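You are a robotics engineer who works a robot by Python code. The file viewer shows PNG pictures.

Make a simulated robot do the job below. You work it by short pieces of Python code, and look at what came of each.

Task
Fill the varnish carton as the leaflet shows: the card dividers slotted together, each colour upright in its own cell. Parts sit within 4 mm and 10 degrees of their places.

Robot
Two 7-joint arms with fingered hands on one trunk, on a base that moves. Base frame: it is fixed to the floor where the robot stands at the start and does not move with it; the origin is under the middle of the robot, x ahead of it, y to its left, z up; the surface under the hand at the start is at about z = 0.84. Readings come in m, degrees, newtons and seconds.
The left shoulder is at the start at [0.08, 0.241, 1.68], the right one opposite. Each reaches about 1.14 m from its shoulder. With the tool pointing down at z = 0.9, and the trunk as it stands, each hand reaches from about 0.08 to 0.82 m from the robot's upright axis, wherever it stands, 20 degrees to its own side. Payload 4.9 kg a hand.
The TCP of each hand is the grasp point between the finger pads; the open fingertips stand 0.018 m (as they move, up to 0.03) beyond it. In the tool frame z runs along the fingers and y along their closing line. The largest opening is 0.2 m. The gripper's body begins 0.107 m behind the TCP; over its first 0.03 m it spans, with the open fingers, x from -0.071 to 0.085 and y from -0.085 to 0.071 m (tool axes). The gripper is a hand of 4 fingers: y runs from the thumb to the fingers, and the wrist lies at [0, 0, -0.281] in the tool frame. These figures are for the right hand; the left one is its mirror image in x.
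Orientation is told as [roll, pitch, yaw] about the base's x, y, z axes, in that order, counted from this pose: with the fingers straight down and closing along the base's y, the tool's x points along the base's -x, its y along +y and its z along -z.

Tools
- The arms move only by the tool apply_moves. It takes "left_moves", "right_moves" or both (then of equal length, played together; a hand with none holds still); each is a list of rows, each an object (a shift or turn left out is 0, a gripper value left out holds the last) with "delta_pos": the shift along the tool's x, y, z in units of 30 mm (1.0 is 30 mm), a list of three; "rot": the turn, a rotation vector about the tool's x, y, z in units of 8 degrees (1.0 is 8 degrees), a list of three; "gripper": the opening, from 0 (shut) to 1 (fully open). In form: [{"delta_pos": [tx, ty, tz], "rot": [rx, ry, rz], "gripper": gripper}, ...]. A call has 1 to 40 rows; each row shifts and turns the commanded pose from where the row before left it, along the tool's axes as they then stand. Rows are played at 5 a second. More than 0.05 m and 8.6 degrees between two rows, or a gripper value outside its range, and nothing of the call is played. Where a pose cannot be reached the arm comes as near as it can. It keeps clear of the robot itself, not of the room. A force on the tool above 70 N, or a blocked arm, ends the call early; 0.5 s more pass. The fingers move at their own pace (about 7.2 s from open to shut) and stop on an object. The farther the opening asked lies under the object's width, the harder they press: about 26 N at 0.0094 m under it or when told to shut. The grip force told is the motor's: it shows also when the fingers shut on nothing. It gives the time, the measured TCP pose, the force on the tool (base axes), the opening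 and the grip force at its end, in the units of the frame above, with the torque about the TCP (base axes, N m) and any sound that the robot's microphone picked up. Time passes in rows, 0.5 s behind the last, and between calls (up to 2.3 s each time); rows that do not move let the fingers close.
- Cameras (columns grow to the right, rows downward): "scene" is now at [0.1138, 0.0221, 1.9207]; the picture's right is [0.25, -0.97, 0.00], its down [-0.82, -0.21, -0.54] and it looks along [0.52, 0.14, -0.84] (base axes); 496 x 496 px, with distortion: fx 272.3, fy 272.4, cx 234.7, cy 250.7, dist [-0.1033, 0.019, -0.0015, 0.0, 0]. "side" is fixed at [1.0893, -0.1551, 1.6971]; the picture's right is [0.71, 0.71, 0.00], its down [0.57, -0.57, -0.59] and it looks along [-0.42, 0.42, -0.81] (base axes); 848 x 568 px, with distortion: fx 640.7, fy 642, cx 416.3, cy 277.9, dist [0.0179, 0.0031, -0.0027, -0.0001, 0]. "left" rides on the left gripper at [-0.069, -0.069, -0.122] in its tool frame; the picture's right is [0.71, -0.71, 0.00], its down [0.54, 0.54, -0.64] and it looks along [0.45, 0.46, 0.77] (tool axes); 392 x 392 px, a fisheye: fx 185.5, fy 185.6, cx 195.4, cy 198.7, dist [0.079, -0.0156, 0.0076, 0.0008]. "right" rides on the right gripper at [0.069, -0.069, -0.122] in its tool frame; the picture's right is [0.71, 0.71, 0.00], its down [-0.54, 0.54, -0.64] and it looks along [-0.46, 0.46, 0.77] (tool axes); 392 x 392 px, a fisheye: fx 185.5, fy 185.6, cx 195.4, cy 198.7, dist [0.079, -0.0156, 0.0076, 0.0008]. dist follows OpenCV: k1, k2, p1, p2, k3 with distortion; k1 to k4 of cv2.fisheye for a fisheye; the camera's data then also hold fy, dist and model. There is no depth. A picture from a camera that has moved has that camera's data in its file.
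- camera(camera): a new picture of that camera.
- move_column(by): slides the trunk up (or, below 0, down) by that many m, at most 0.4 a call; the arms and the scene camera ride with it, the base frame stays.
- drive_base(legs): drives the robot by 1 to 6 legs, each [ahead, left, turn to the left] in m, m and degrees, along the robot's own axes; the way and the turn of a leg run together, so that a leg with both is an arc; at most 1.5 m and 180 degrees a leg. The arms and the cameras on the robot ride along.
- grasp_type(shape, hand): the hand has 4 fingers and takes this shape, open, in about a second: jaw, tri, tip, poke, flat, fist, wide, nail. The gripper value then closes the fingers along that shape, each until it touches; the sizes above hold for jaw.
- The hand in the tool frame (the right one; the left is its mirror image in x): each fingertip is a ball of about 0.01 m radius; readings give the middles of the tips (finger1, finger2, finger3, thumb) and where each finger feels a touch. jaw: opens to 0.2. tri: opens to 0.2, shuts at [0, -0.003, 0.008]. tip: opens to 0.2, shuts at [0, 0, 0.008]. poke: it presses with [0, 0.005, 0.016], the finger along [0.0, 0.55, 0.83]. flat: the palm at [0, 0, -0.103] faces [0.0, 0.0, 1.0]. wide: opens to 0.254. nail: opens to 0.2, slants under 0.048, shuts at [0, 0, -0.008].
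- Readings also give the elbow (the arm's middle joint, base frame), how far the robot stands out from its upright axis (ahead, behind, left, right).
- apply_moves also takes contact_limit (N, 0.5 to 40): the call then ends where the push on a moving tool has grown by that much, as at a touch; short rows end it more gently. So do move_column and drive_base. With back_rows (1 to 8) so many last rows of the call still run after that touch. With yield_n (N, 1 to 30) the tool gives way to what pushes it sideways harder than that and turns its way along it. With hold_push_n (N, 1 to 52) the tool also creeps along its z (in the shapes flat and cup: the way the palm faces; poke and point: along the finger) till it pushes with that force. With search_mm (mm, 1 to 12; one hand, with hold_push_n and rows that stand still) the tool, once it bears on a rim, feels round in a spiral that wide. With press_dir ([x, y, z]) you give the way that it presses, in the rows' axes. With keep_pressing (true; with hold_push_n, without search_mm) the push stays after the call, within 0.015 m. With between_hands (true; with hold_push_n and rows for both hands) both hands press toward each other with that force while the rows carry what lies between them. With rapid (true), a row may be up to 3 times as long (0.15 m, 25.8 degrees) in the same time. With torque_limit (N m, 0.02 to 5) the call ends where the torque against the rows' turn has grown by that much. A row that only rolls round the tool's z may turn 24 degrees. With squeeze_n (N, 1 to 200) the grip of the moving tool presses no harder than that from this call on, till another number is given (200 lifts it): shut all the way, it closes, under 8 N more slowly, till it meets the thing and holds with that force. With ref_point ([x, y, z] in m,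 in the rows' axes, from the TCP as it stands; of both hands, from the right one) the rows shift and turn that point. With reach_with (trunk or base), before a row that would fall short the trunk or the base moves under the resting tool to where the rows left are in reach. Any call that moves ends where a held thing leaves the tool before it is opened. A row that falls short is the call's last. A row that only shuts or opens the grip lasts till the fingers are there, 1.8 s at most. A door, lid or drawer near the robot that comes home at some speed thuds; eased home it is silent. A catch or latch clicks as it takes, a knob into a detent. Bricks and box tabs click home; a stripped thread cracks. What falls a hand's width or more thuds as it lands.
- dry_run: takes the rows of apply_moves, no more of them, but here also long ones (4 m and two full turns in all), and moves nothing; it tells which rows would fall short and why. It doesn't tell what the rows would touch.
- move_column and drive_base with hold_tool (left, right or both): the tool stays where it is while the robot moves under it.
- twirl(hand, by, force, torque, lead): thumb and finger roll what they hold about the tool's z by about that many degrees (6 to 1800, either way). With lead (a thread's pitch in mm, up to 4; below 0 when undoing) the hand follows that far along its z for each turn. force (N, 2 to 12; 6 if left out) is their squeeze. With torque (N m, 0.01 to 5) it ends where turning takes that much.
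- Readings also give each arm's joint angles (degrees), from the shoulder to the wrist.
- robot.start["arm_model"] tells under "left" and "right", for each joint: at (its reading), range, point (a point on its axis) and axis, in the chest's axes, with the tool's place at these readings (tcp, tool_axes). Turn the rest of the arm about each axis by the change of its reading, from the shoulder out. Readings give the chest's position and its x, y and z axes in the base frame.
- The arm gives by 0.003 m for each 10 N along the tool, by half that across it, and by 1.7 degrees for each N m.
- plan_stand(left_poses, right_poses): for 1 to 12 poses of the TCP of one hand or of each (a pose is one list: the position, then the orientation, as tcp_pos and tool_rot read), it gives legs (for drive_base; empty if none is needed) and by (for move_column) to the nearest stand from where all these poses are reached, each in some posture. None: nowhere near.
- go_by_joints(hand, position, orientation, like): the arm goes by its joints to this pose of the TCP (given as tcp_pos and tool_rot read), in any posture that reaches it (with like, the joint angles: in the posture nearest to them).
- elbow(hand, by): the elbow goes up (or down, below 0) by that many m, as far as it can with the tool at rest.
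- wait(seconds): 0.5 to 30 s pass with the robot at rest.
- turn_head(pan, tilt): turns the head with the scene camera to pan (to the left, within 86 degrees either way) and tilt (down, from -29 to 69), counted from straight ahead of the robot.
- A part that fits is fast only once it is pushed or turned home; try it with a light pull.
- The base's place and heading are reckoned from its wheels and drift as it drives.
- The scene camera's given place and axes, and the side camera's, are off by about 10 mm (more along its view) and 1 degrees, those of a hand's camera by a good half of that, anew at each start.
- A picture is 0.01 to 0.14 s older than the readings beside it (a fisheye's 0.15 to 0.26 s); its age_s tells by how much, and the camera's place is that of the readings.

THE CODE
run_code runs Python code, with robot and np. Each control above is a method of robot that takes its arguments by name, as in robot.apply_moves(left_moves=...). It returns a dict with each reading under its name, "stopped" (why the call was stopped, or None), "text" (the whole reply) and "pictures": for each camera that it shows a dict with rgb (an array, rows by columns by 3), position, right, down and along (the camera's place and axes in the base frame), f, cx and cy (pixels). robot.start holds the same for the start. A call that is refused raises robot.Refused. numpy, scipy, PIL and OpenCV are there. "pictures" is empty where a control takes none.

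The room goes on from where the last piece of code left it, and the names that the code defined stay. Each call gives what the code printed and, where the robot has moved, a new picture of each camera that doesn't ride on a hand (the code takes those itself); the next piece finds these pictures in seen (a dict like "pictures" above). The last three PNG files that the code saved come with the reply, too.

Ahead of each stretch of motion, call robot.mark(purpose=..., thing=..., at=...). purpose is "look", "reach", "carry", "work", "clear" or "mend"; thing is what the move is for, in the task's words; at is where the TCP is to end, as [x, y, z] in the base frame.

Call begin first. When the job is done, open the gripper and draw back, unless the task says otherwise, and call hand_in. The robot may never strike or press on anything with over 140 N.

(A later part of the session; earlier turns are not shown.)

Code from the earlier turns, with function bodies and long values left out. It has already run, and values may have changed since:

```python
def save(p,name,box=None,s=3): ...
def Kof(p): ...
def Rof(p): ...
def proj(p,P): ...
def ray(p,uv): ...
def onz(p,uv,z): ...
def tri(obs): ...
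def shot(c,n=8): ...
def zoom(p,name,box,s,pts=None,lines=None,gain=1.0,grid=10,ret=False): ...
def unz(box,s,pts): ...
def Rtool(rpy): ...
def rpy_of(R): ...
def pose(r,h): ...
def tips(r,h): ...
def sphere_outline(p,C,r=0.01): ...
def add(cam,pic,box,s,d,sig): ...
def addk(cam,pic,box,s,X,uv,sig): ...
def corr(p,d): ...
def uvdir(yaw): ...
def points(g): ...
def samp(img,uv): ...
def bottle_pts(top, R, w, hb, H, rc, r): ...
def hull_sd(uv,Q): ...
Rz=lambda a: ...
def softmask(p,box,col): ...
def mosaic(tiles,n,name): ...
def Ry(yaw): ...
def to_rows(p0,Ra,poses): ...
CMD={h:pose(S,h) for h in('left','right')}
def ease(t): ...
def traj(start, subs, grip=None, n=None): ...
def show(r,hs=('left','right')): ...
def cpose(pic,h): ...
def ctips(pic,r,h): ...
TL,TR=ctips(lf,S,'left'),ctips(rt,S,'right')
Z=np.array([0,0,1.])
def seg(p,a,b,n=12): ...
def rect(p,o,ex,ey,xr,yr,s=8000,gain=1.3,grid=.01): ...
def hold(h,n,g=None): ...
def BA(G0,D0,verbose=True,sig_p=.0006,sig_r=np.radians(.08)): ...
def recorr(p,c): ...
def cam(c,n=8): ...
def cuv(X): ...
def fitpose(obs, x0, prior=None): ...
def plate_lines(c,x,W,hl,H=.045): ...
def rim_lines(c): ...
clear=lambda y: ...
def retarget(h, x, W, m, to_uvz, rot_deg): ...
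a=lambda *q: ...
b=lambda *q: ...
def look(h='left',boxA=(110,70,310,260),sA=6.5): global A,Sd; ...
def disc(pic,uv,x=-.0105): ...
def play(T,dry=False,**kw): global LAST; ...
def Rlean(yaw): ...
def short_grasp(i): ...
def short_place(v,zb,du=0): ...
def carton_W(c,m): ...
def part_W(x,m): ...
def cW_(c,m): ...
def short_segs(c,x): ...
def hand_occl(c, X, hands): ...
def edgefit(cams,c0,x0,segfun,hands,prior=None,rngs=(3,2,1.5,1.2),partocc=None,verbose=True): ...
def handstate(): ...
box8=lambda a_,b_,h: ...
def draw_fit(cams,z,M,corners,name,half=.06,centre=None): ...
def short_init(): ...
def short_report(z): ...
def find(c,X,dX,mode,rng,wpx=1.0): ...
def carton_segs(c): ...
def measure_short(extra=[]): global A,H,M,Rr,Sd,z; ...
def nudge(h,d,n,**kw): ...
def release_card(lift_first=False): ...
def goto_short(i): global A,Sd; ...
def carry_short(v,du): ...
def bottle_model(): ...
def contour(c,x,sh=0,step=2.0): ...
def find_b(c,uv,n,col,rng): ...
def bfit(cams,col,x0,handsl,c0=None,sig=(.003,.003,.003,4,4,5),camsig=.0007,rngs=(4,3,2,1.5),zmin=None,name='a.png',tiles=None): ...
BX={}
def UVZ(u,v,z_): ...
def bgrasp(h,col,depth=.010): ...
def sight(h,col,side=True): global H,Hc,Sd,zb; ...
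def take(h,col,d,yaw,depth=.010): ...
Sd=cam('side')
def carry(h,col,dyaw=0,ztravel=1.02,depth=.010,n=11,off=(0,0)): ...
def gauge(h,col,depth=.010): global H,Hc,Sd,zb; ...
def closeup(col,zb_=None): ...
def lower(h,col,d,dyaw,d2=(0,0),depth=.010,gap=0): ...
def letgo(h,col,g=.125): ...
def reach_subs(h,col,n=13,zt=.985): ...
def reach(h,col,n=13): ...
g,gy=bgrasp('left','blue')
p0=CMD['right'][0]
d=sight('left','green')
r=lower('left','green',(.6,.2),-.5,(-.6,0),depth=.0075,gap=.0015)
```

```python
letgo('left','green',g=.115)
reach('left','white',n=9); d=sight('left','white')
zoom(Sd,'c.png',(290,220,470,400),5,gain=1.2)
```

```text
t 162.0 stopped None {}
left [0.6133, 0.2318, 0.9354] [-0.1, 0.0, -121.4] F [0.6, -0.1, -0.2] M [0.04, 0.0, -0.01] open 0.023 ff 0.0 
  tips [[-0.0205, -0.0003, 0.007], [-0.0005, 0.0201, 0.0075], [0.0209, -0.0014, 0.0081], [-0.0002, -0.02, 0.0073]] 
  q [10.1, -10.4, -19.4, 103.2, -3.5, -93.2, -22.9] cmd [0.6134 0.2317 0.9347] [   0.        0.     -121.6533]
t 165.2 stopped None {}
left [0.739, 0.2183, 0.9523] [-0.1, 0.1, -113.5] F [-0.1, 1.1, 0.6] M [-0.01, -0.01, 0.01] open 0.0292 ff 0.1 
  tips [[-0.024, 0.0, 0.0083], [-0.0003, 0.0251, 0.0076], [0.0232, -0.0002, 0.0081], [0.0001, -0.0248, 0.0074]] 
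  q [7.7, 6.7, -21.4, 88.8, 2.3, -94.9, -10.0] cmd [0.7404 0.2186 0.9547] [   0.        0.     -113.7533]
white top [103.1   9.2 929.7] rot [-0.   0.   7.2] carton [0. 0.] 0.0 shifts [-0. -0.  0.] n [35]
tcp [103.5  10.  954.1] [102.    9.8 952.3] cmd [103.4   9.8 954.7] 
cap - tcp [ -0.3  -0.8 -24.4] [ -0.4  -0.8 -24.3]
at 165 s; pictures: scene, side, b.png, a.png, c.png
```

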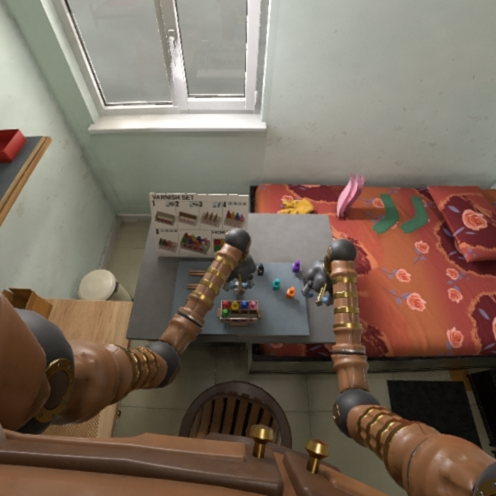

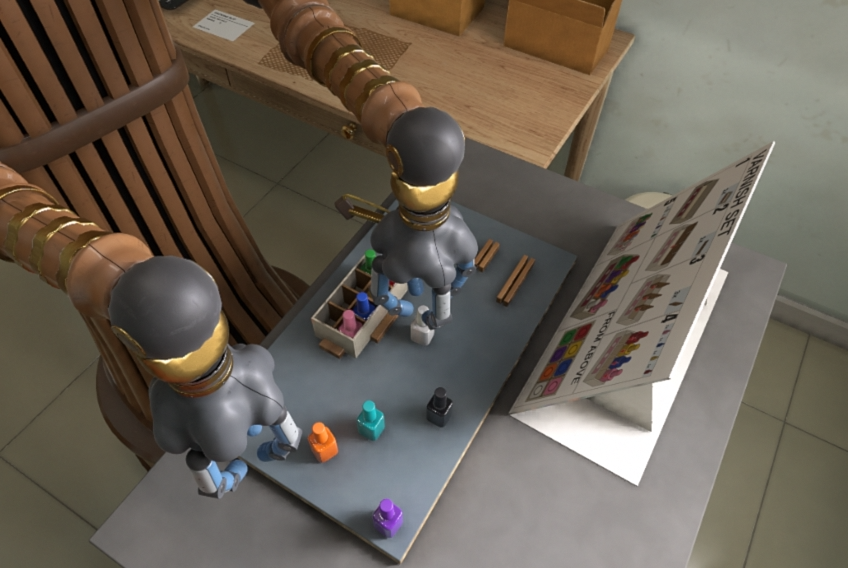

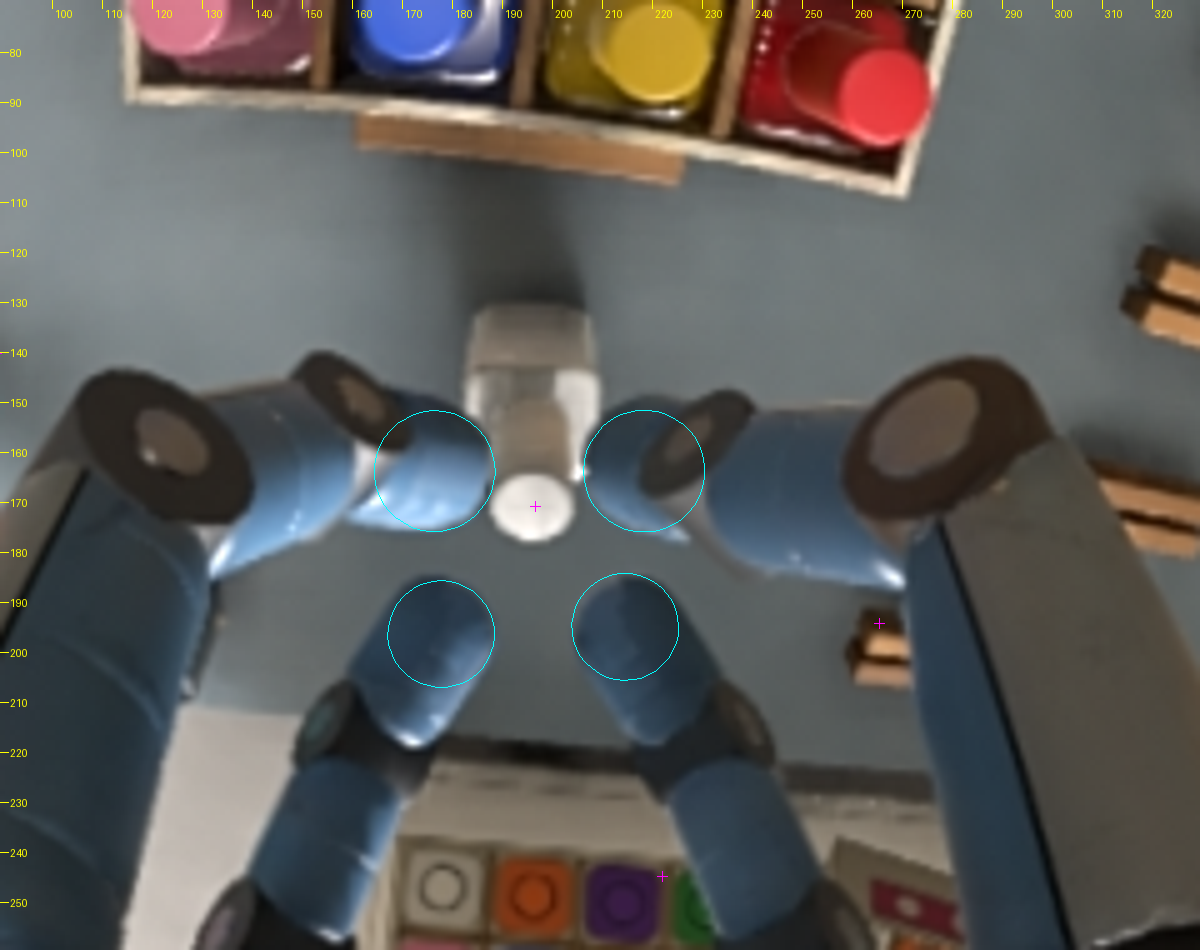

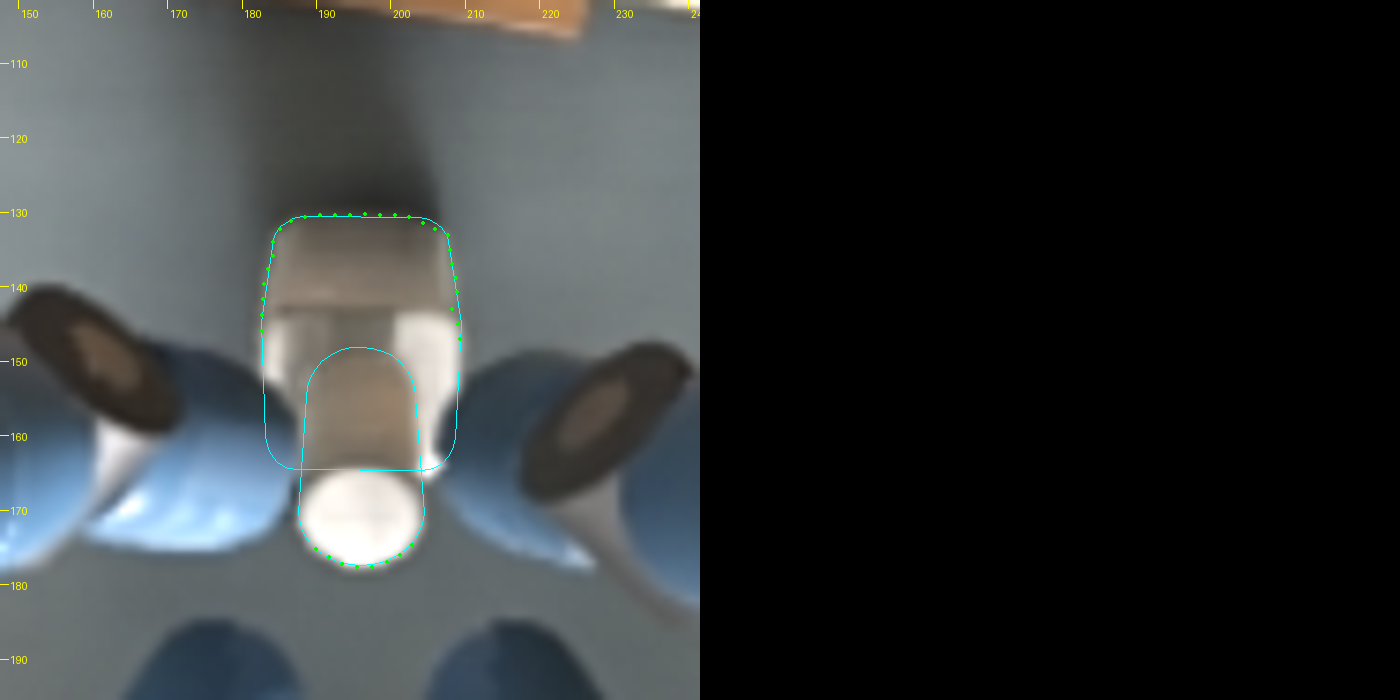

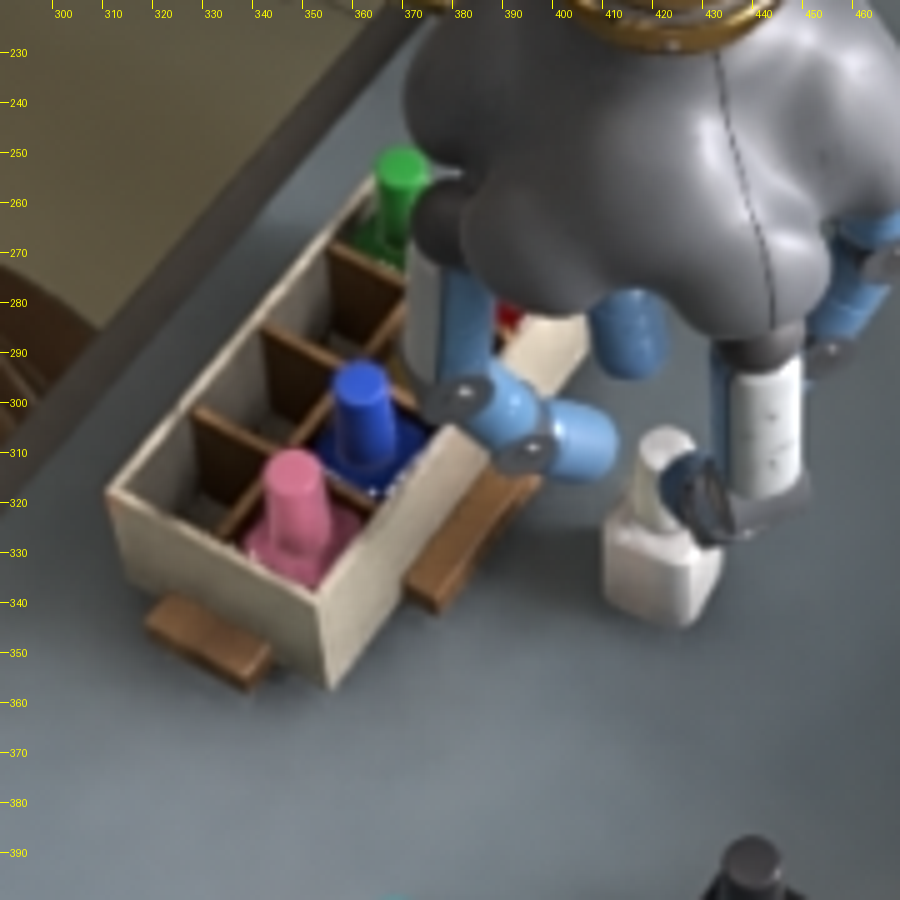

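```python
r=take('left','white',d,7.3,depth=.0075)
assert r['left_finger_force']>5 and sum(t is not None for t in r['left_touch'])>=3
e=carry('left','white',off=(.0003,.0005),n=9,depth=.0075); closeup('white')
```

```text
t 166.5 stopped None {}
left [0.739, 0.2186, 0.929] [-0.1, 0.1, -113.5] F [-0.2, 0.9, -0.1] M [-0.01, -0.04, -0.02] open 0.0292 ff 0.1 
  tips [[-0.024, 0.0, 0.0083], [-0.0003, 0.0251, 0.0076], [0.0232, -0.0002, 0.0081], [0.0001, -0.0248, 0.0074]] 
  q [7.5, 6.9, -21.4, 85.2, 2.4, -91.5, -9.9] cmd [0.7402 0.2177 0.9302] [   0.        0.     -113.8533]
t 167.9 stopped None {'left_touch': [[-0.0066, 0.0001, 0.009], [0.0002, 0.0082, 0.0086], [0.0087, -0.0001, 0.0083], [0.0003, -0.0081, 0.0078]]}
left [0.7391, 0.2183, 0.9292] [0.0, 0.1, -113.5] F [-0.1, -1.0, -0.3] M [0.0, 0.01, -0.01] open 0.0105 ff 9.8 
  tips [[-0.0146, -0.0001, 0.0091], [0.0002, 0.0152, 0.0076], [0.0157, 0.0, 0.0076], [0.0001, -0.016, 0.0078]] 
  q [7.5, 6.8, -21.4, 85.3, 2.4, -91.5, -9.9] cmd [0.7402 0.2177 0.9302] [   0.        0.     -113.8533]
t 171.4 stopped None {'left_touch': [[-0.0067, 0.0001, 0.0085], [-0.0006, 0.0081, 0.0081], [0.0089, -0.0004, 0.0079], [0.0003, -0.0078, 0.0084]]}
left [0.6379, 0.1267, 0.9863] [-0.3, 0.2, -120.8] F [-0.2, 0.5, -0.6] M [-0.04, -0.04, 0.0] open 0.0105 ff 9.9 
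  tips [[-0.0146, -0.0001, 0.0091], [0.0002, 0.0152, 0.0076], [0.0157, 0.0, 0.0076], [0.0001, -0.016, 0.0078]] 
  q [1.2, -2.3, -26.1, 102.6, -1.2, -100.6, -6.4] cmd [0.6395 0.1274 0.9864] [   0.        0.     -121.1533]
tcp [-16.1 -54.1 986.1] cmd [-16.4 -54.6 986.4]
white top [-14.  -55.2 986.1] rot [ 0.2  1.2 -1.5] carton [ 1.7 -1.8] 0.0 shifts [-1.4  0.9 -0.   0.  -0.  -0. ] n [39, 32]
rel. cell: bottom [0.7 0.6 6.2] shoulder [ 1.5  0.4 47.2] top [ 2.2  0.3 79.8] yaw -1.5
at 171 s; pictures: scene, side, a.png, b.png
```

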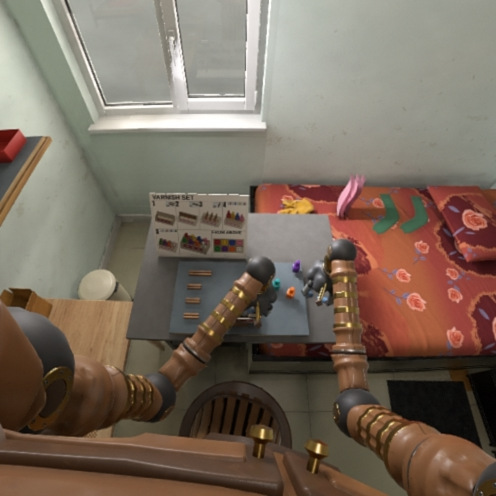

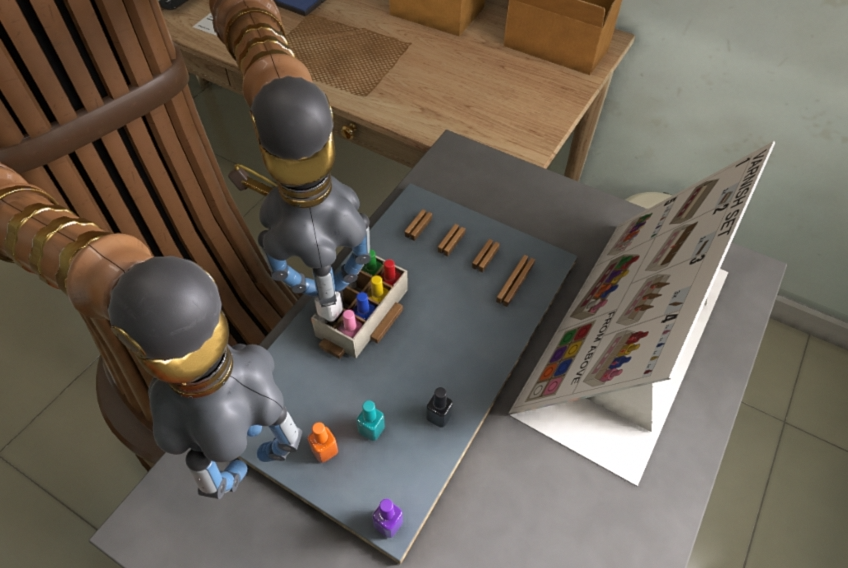

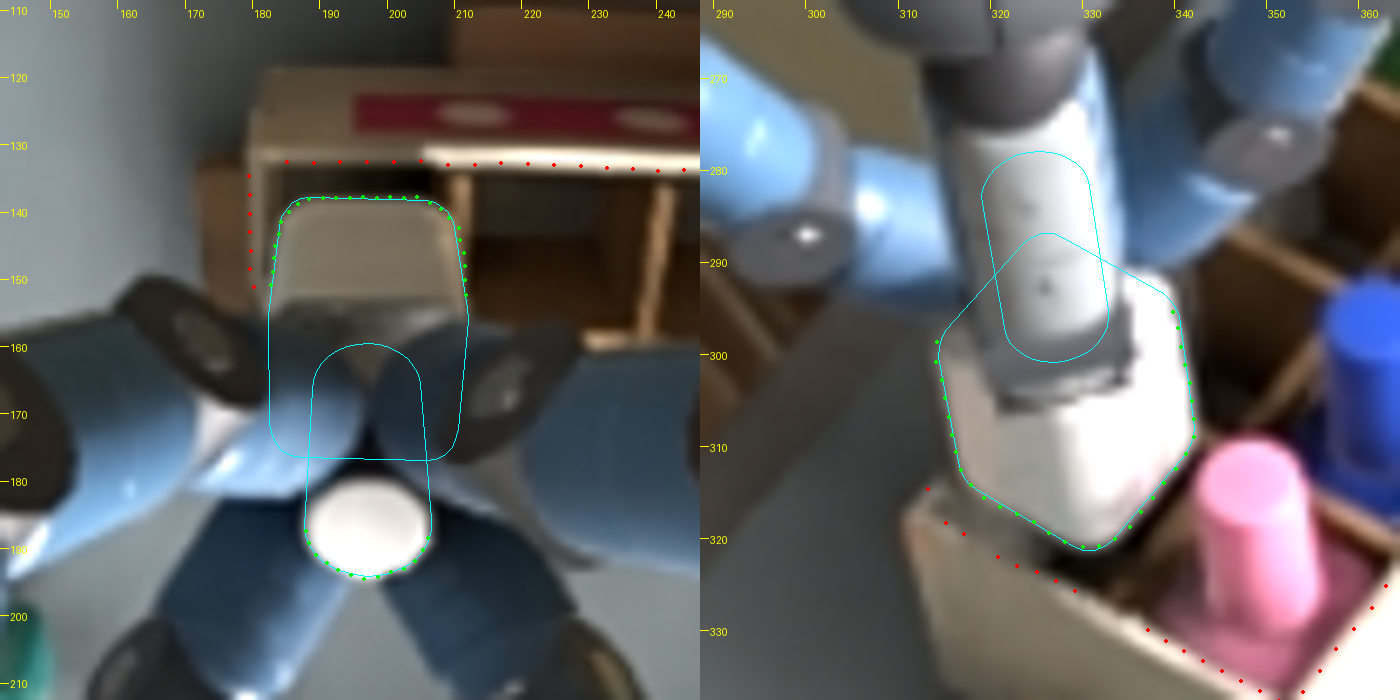

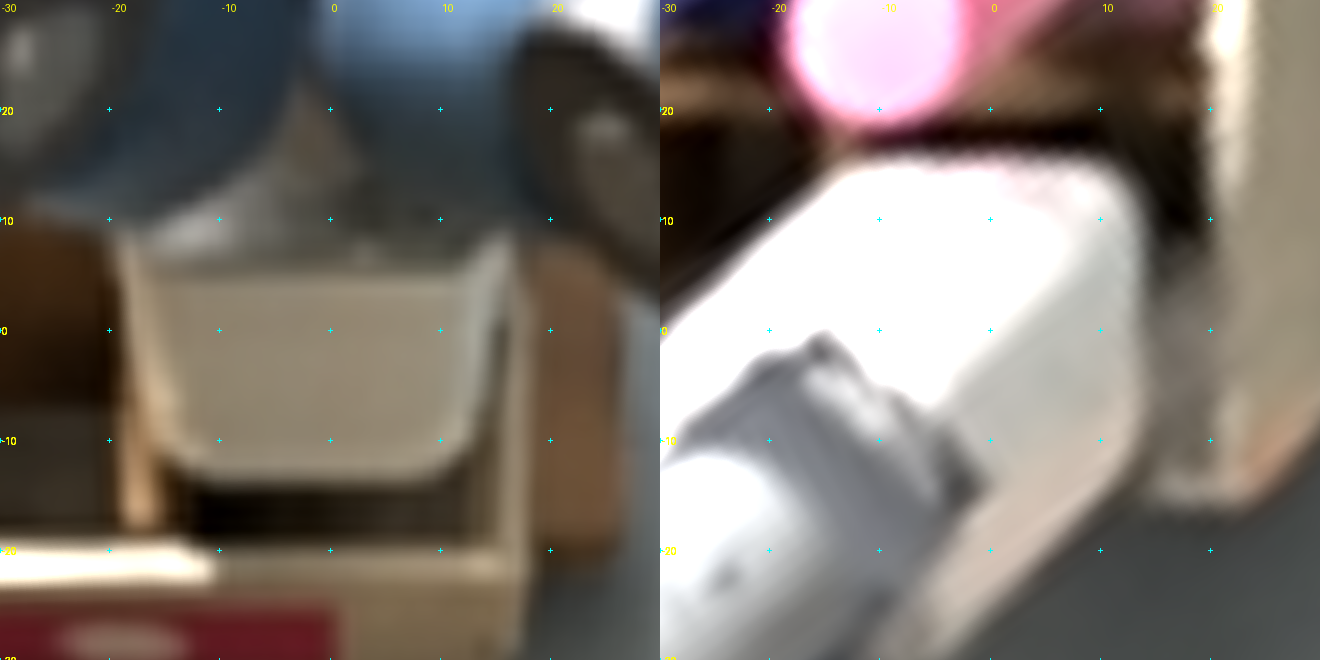

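```python
r=lower('left','white',(-.8,-.6),.3,(-.6,0),depth=.0075,gap=.0015)
```

```text
t 174.6 stopped None {'left_touch': [[-0.0067, 0.0003, 0.0091], [0.0, 0.0078, 0.0079], [0.0092, -0.0001, 0.0081], [-0.0003, -0.0081, 0.008]]}
left [0.6374, 0.1272, 0.9342] [-0.4, 0.2, -120.8] F [-0.8, -0.9, -0.8] M [-0.05, 0.02, 0.01] open 0.0105 ff 10.6 
  tips [[-0.0146, -0.0001, 0.0091], [0.0002, 0.0152, 0.0076], [0.0157, 0.0, 0.0076], [0.0001, -0.016, 0.0078]] 
  q [1.0, -2.3, -25.8, 95.5, -1.2, -93.5, -6.3] cmd [0.6382 0.1265 0.9347] [   0.        0.     -120.8533]
left to go mm 0.0
at 175 s; pictures: scene, side, c.png
```

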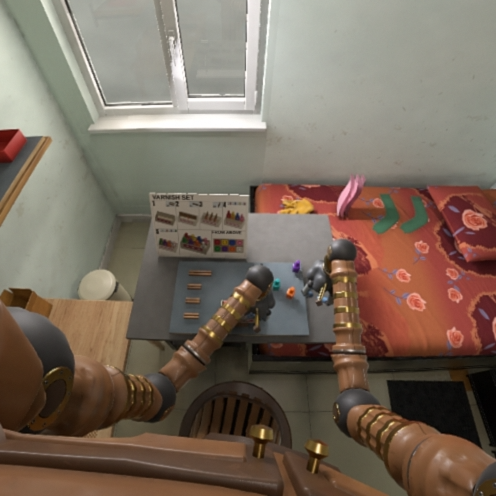

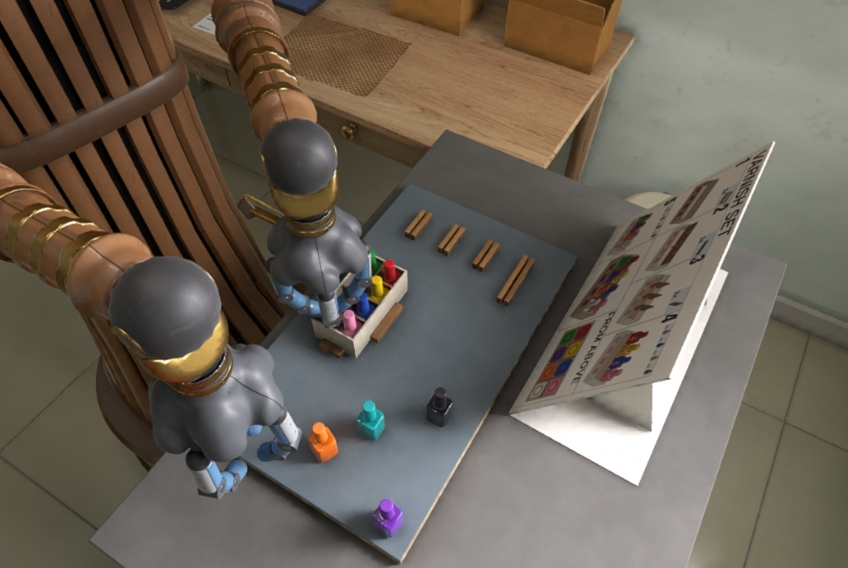

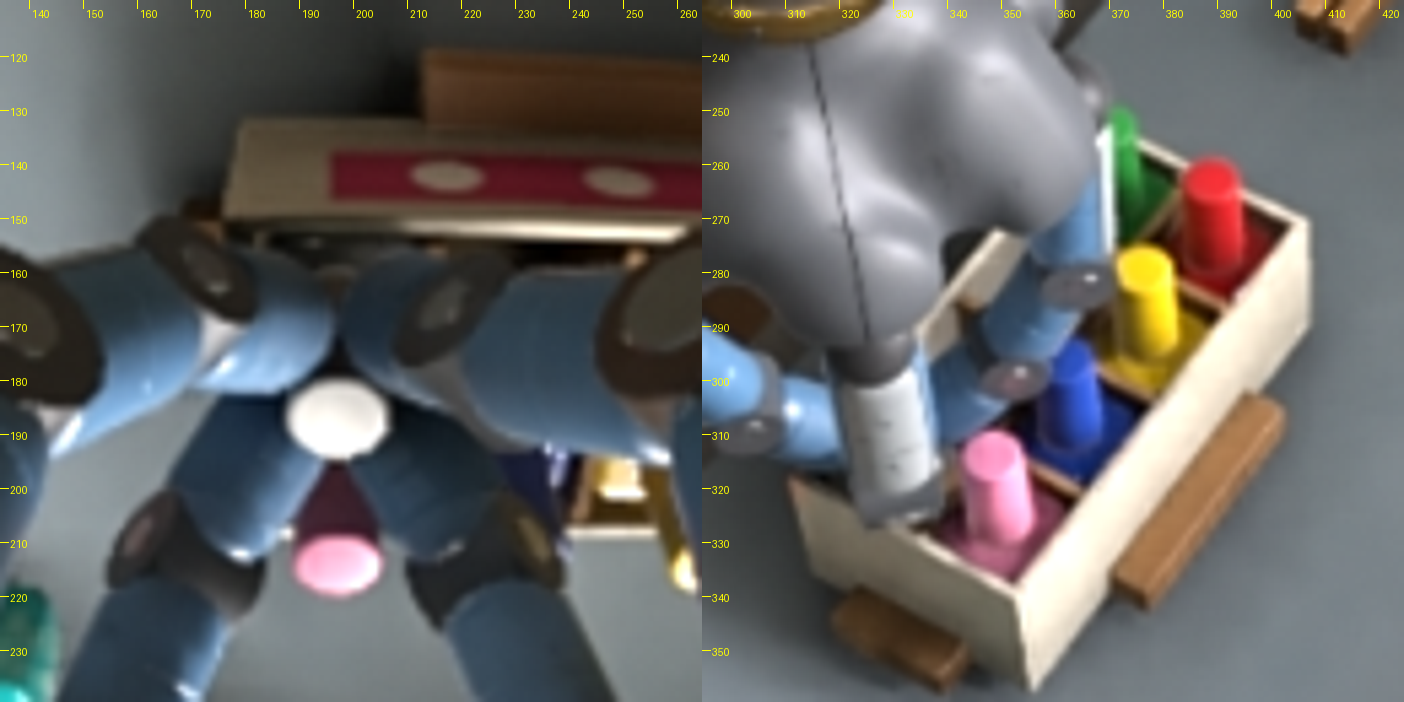

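```python
letgo('left','white',g=.115)
g,subs=reach_subs('right','orange',n=10)
p0=CMD['left'][0]; qL=UVZ(.08,.29,1.01)
subsR=[(np.r_[g[:2],.985],subs[1][1],1,11),(g+Z*.027,None,9,7)]
TL=traj(CMD['left'],[(np.r_[p0[:2],1.0],None,0,6),(qL,None,4,12)],{5:.15},n=16)
TR=traj(CMD['right'],subsR,n=16)
robot.mark(purpose='reach',thing='orange varnish bottle',at=g.tolist())
r=play({'left':TL,'right':TR}); d=sight('right','orange')
zoom(Sd,'c.png',(290,220,470,400),5,gain=1.2)
```

```text
t 175.9 stopped None {'left_touch': [None, None, [0.048, -0.0004, -0.0015], None]}
left [0.6371, 0.1274, 0.9343] [-0.3, 0.3, -120.8] F [-0.5, -0.9, 1.8] M [0.08, -0.02, -0.01] open 0.024 ff 0.1 
  tips [[-0.0214, 0.0002, 0.0083], [0.0004, 0.0212, 0.0089], [0.0218, -0.0001, 0.0071], [0.0006, -0.0208, 0.0082]] 
  q [1.0, -2.4, -25.8, 95.6, -1.3, -93.5, -6.3] cmd [0.6382 0.1265 0.9347] [   0.        0.     -120.8533]
Traceback (most recent call last):
  File "code70", line 1, in <module>
    letgo('left','white',g=.115)
    ~~~~~^^^^^^^^^^^^^^^^^^^^^^^
  File "code57", line 5, in letgo
    assert h+'_touch' not in r and r[h+'_opening']>.02
           ^^^^^^^^^^^^^^^^^^^^^^^^^^^^^^^^^^^^^^^^^^^
AssertionError
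at 176 s; pictures: scene, side
```

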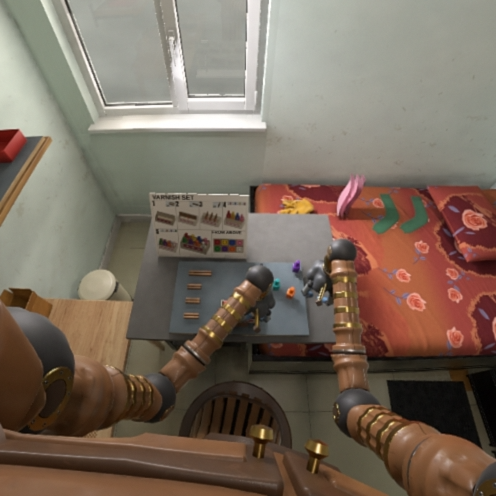

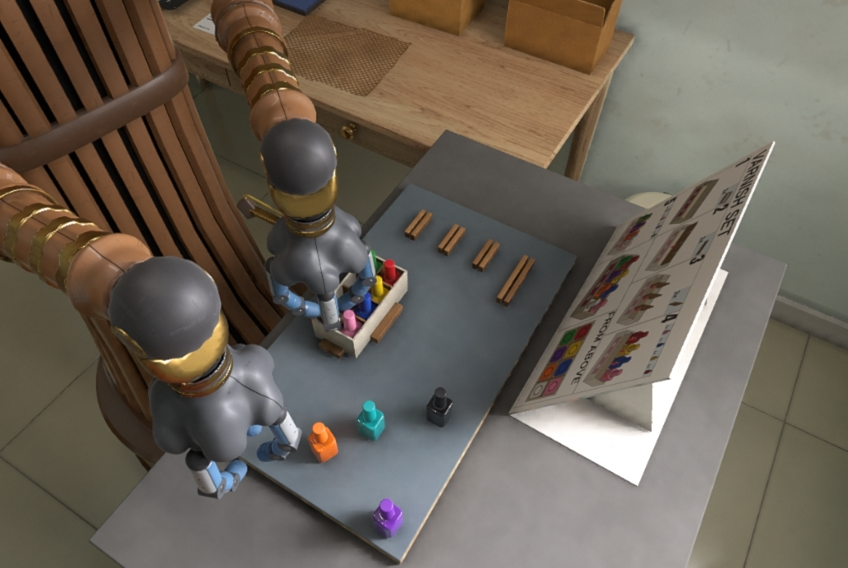

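```python
Hc=cam('left'); Sd=cam('side'); Hr=cam('right')
mosaic([zoom(Hc,None,(135,110,265,240),5.4,gain=1.4,ret=True),zoom(Sd,None,(295,230,425,360),5.4,gain=1.3,ret=True)],2,'c.png')
c=proj(Hr,[UVZ(0,-.04,.93)])[0]; print(c)
zoom(Hr,'b.png',(int(max(c[0]-60,0)),int(c[1]-60),int(max(c[0]-60,0))+120,int(c[1]+60)),7,gain=1.3)
```

```text
[391.8353  60.0957]
at 176 s; pictures: c.png, b.png
```

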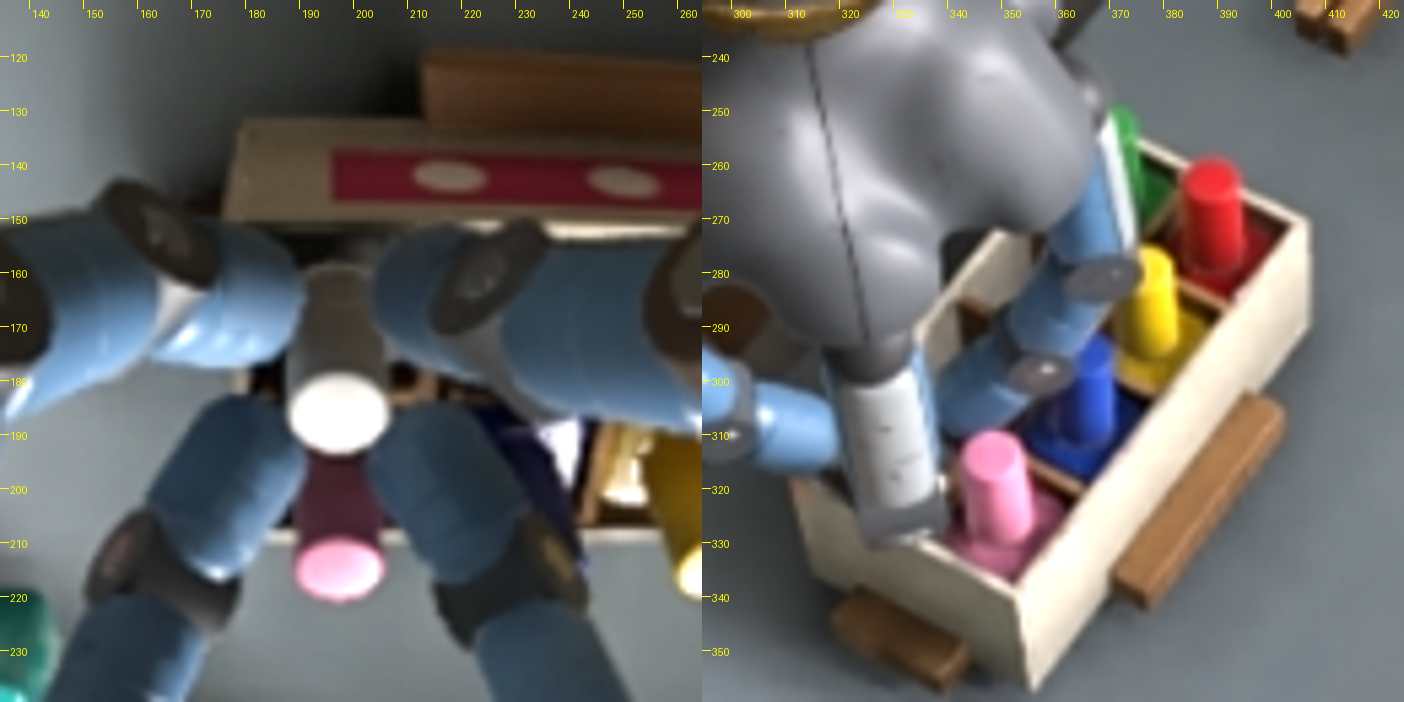

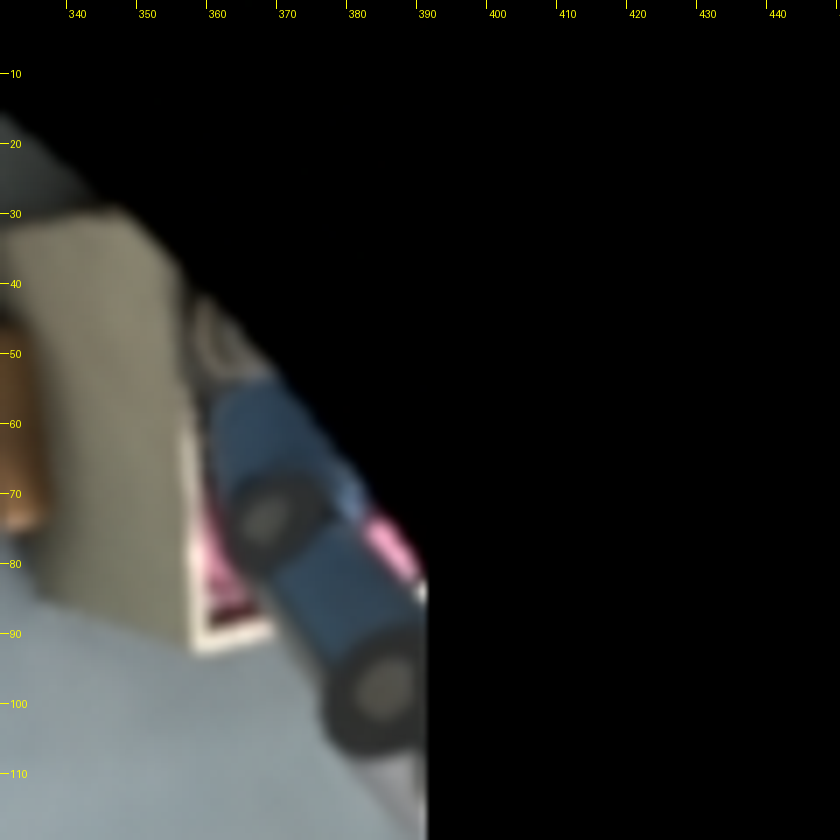

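```python
g,subs=reach_subs('right','orange',n=10)
p0=CMD['left'][0]; qL=UVZ(.08,.29,1.01)
subsR=[(np.r_[g[:2],.985],subs[1][1],3,11),(g+Z*.027,None,11,7)]
TL=traj(CMD['left'],[(p0+Z*.005,None,0,3),(np.r_[p0[:2],1.0],None,1,7),(qL,None,6,12)],{7:.15},n=18)
TR=traj(CMD['right'],subsR,n=18)
print(np.round([cuv(t[0]) for t in TL[:9]],1))
robot.mark(purpose='reach',thing='orange varnish bottle',at=g.tolist())
r=play({'left':TL,'right':TR}); d=sight('right','orange')
zoom(Sd,'c.png',(290,220,470,400),5,gain=1.2)
```

```text
[[ -17.8  -55.2  936. ]
 [ -17.8  -55.2  941.7]
 [ -17.8  -55.2  951.6]
 [ -17.8  -55.2  963.4]
 [ -17.8  -55.2  976.3]
 [ -17.8  -55.2  988. ]
 [ -15.9  -48.4  996.9]
 [ -10.6  -29.6 1000.7]
 [  -2.5   -1.3 1001.6]]
t 180.2 stopped None {}
left [0.6496, 0.4869, 1.0085] [-0.3, 0.1, -120.8] F [0.2, 0.0, -0.5] M [-0.01, 0.01, 0.0] open 0.029 ff 0.2 
  tips [[-0.0249, -0.0003, 0.0072], [0.0002, 0.0255, 0.0077], [0.0234, 0.0001, 0.0093], [-0.0006, -0.0235, 0.0077]] 
  q [19.9, -1.5, 2.4, 105.5, 0.0, -103.9, -53.3] cmd [0.6506 0.4851 1.01  ] [   0.        0.     -120.8533]
right [0.7722, -0.0044, 0.9551] [0.1, 0.0, -55.1] F [0.3, 0.5, 0.8] M [0.01, -0.01, -0.02] open 0.029 ff 0.1 
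  tips [[0.0245, -0.0003, 0.0086], [0.0, 0.0249, 0.0078], [-0.0248, 0.0003, 0.008], [-0.0001, -0.0247, 0.0074]] 
  q [2.8, 13.3, -24.3, 81.2, 5.5, -93.2, -13.2] cmd [ 0.7739 -0.0032  0.9547] [  0.       0.     -55.1533]
orange top [  83.  -211.7  929.7] rot [ -0.   -0.  -23.3] carton [0. 0.] 0.0 shifts [-0.  0. -0.] n [36]
tcp [  82.4 -213.5  954.9] [  80.9 -214.3  955.1] cmd [  82.9 -213.5  954.7] 
cap - tcp [  0.6   1.8 -25.3] [  0.5   1.8 -25.2]
at 180 s; pictures: scene, side, b.png, a.png, c.png
```

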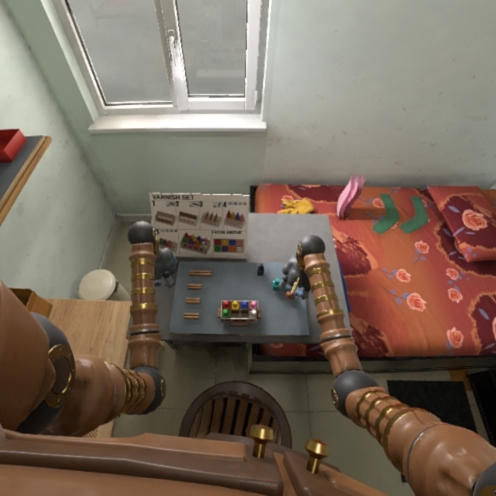

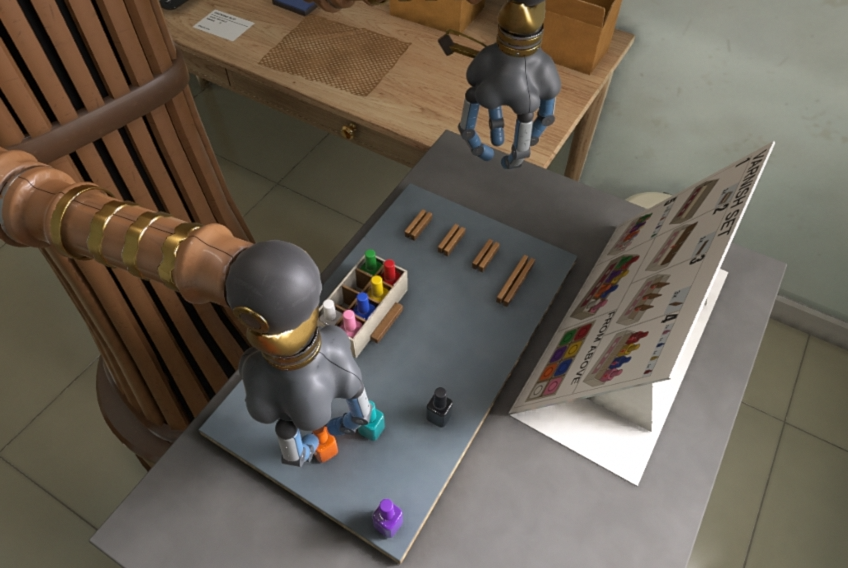

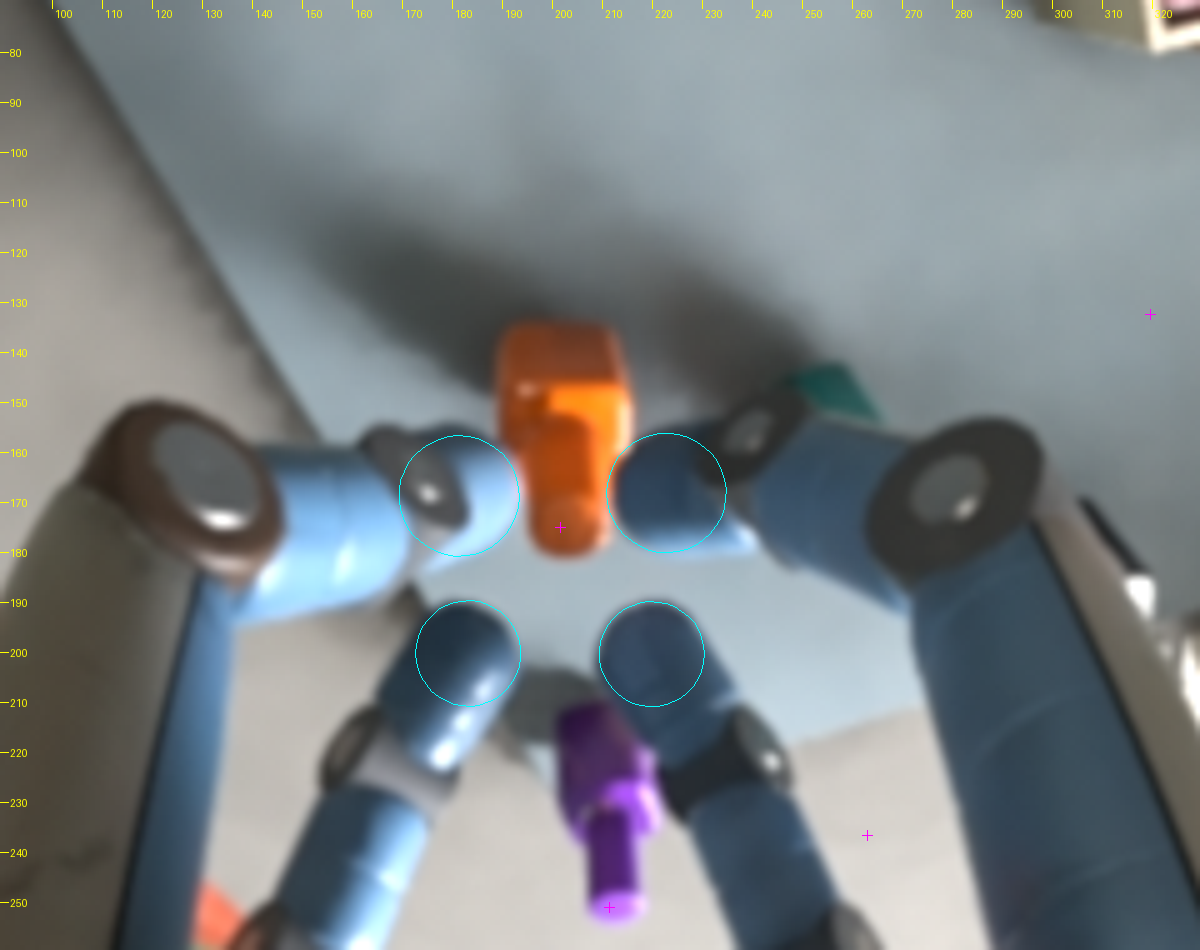

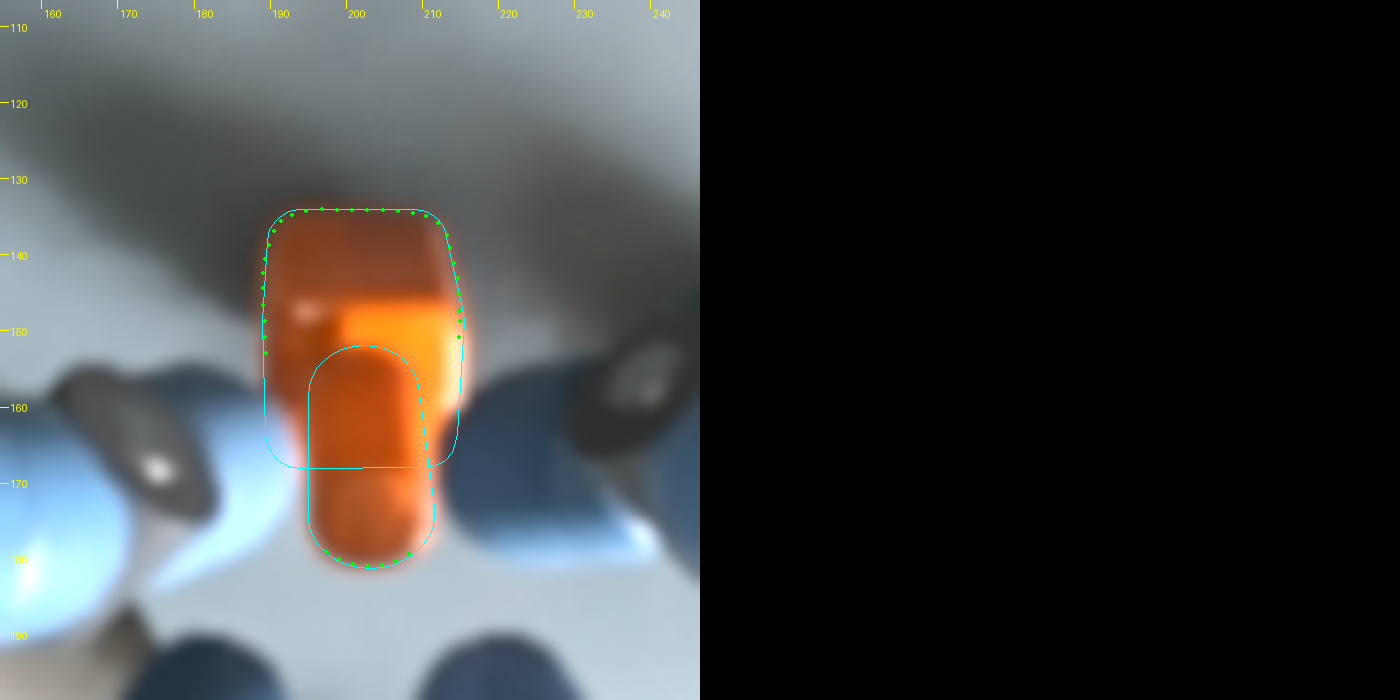

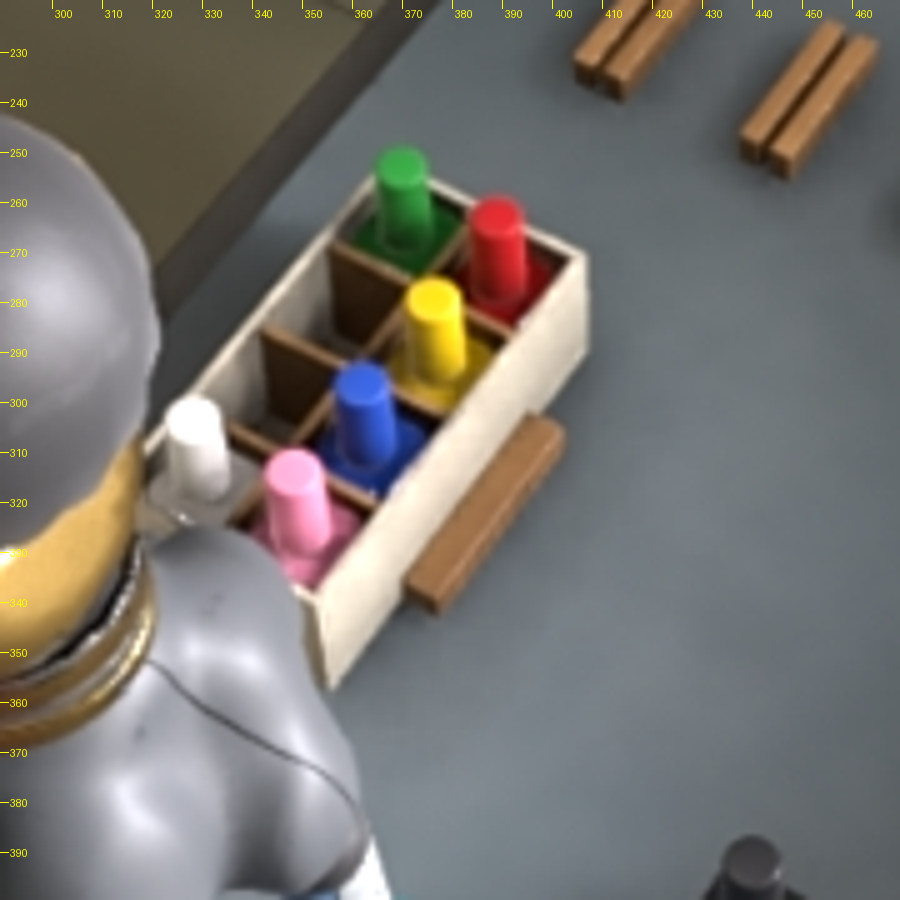

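```python
te=onz(Sd,[[369.5,407]],.9297); te=np.array(te).reshape(-1,3)[0]; print('teal',cuv(te),np.linalg.norm(te[:2]-UVZ(*BX['orange'][:3])[:2]))
assert np.linalg.norm(te[:2]-UVZ(*BX['orange'][:3])[:2])>.062
DP=.0055
r=take('right','orange',d,-23.6,depth=DP)
assert r['right_finger_force']>5 and sum(t is not None for t in r['right_touch'])>=3
e=carry('right','orange',off=(.0005,.0018),n=11,depth=DP); closeup('orange')
```

```text
teal [ 122.4 -156.2  929.7] 0.06962599032839917
t 181.6 stopped None {}
right [0.7729, -0.0021, 0.9327] [0.2, -0.2, -54.8] F [0.0, -0.4, 0.2] M [0.03, 0.0, -0.02] open 0.029 ff 0.0 
  tips [[0.0245, -0.0003, 0.0086], [0.0, 0.0249, 0.0078], [-0.0248, 0.0003, 0.008], [-0.0001, -0.0247, 0.0074]] 
  q [2.3, 13.5, -24.5, 78.0, 5.5, -89.9, -13.2] cmd [ 0.774  -0.0013  0.9322] [  0.       0.     -54.7533]
t 183.2 stopped None {'right_touch': [[0.0076, 0.0006, 0.0068], [0.0, 0.0093, 0.0093], [-0.0085, 0.0006, 0.0085], [-0.0002, -0.0073, 0.0093]]}
right [0.7729, -0.0021, 0.9329] [0.2, -0.2, -54.8] F [-0.8, -0.1, 0.2] M [-0.05, -0.01, 0.04] open 0.0081 ff 10.1 
  tips [[0.0153, 0.0007, 0.0084], [-0.0003, 0.0153, 0.009], [-0.0164, 0.0008, 0.0079], [-0.0002, -0.0142, 0.0095]] 
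  q [2.3, 13.5, -24.5, 78.0, 5.5, -90.0, -13.3] cmd [ 0.774  -0.0013  0.9322] [  0.       0.     -54.7533]
t 186.9 stopped None {'right_touch': [[0.0061, 0.0011, 0.0075], [0.0, 0.0083, 0.0089], [-0.0099, -0.0001, 0.008], [-0.0008, -0.007, 0.0084]]}
right [0.6308, 0.1619, 0.9889] [0.0, 0.1, -31.4] F [-0.7, 0.6, -0.3] M [-0.02, -0.03, -0.02] open 0.0081 ff 10.3 
  tips [[0.0153, 0.0007, 0.0084], [-0.0003, 0.0153, 0.009], [-0.0164, 0.0008, 0.0079], [-0.0002, -0.0142, 0.0095]] 
  q [-9.7, 7.6, -34.0, 93.4, 4.4, -99.6, -14.1] cmd [0.6308 0.1635 0.9884] [  0.       0.     -31.1533]
tcp [-15.2 -17.  988.7] cmd [-16.2 -17.5 988.4]
orange top [-13.5 -18.4 985. ] rot [-0.2  1.1 -1.3] carton [ 1.8 -1.5] -0.17 shifts [-0.6  1.6  0.2  0.  -0.  -0. ] n [34, 31]
rel. cell: bottom [1.3 0.8 5.1] shoulder [ 2.   0.9 46.1] top [ 2.6  1.  78.7] yaw -1.1
at 187 s; pictures: scene, side, a.png, b.png
```

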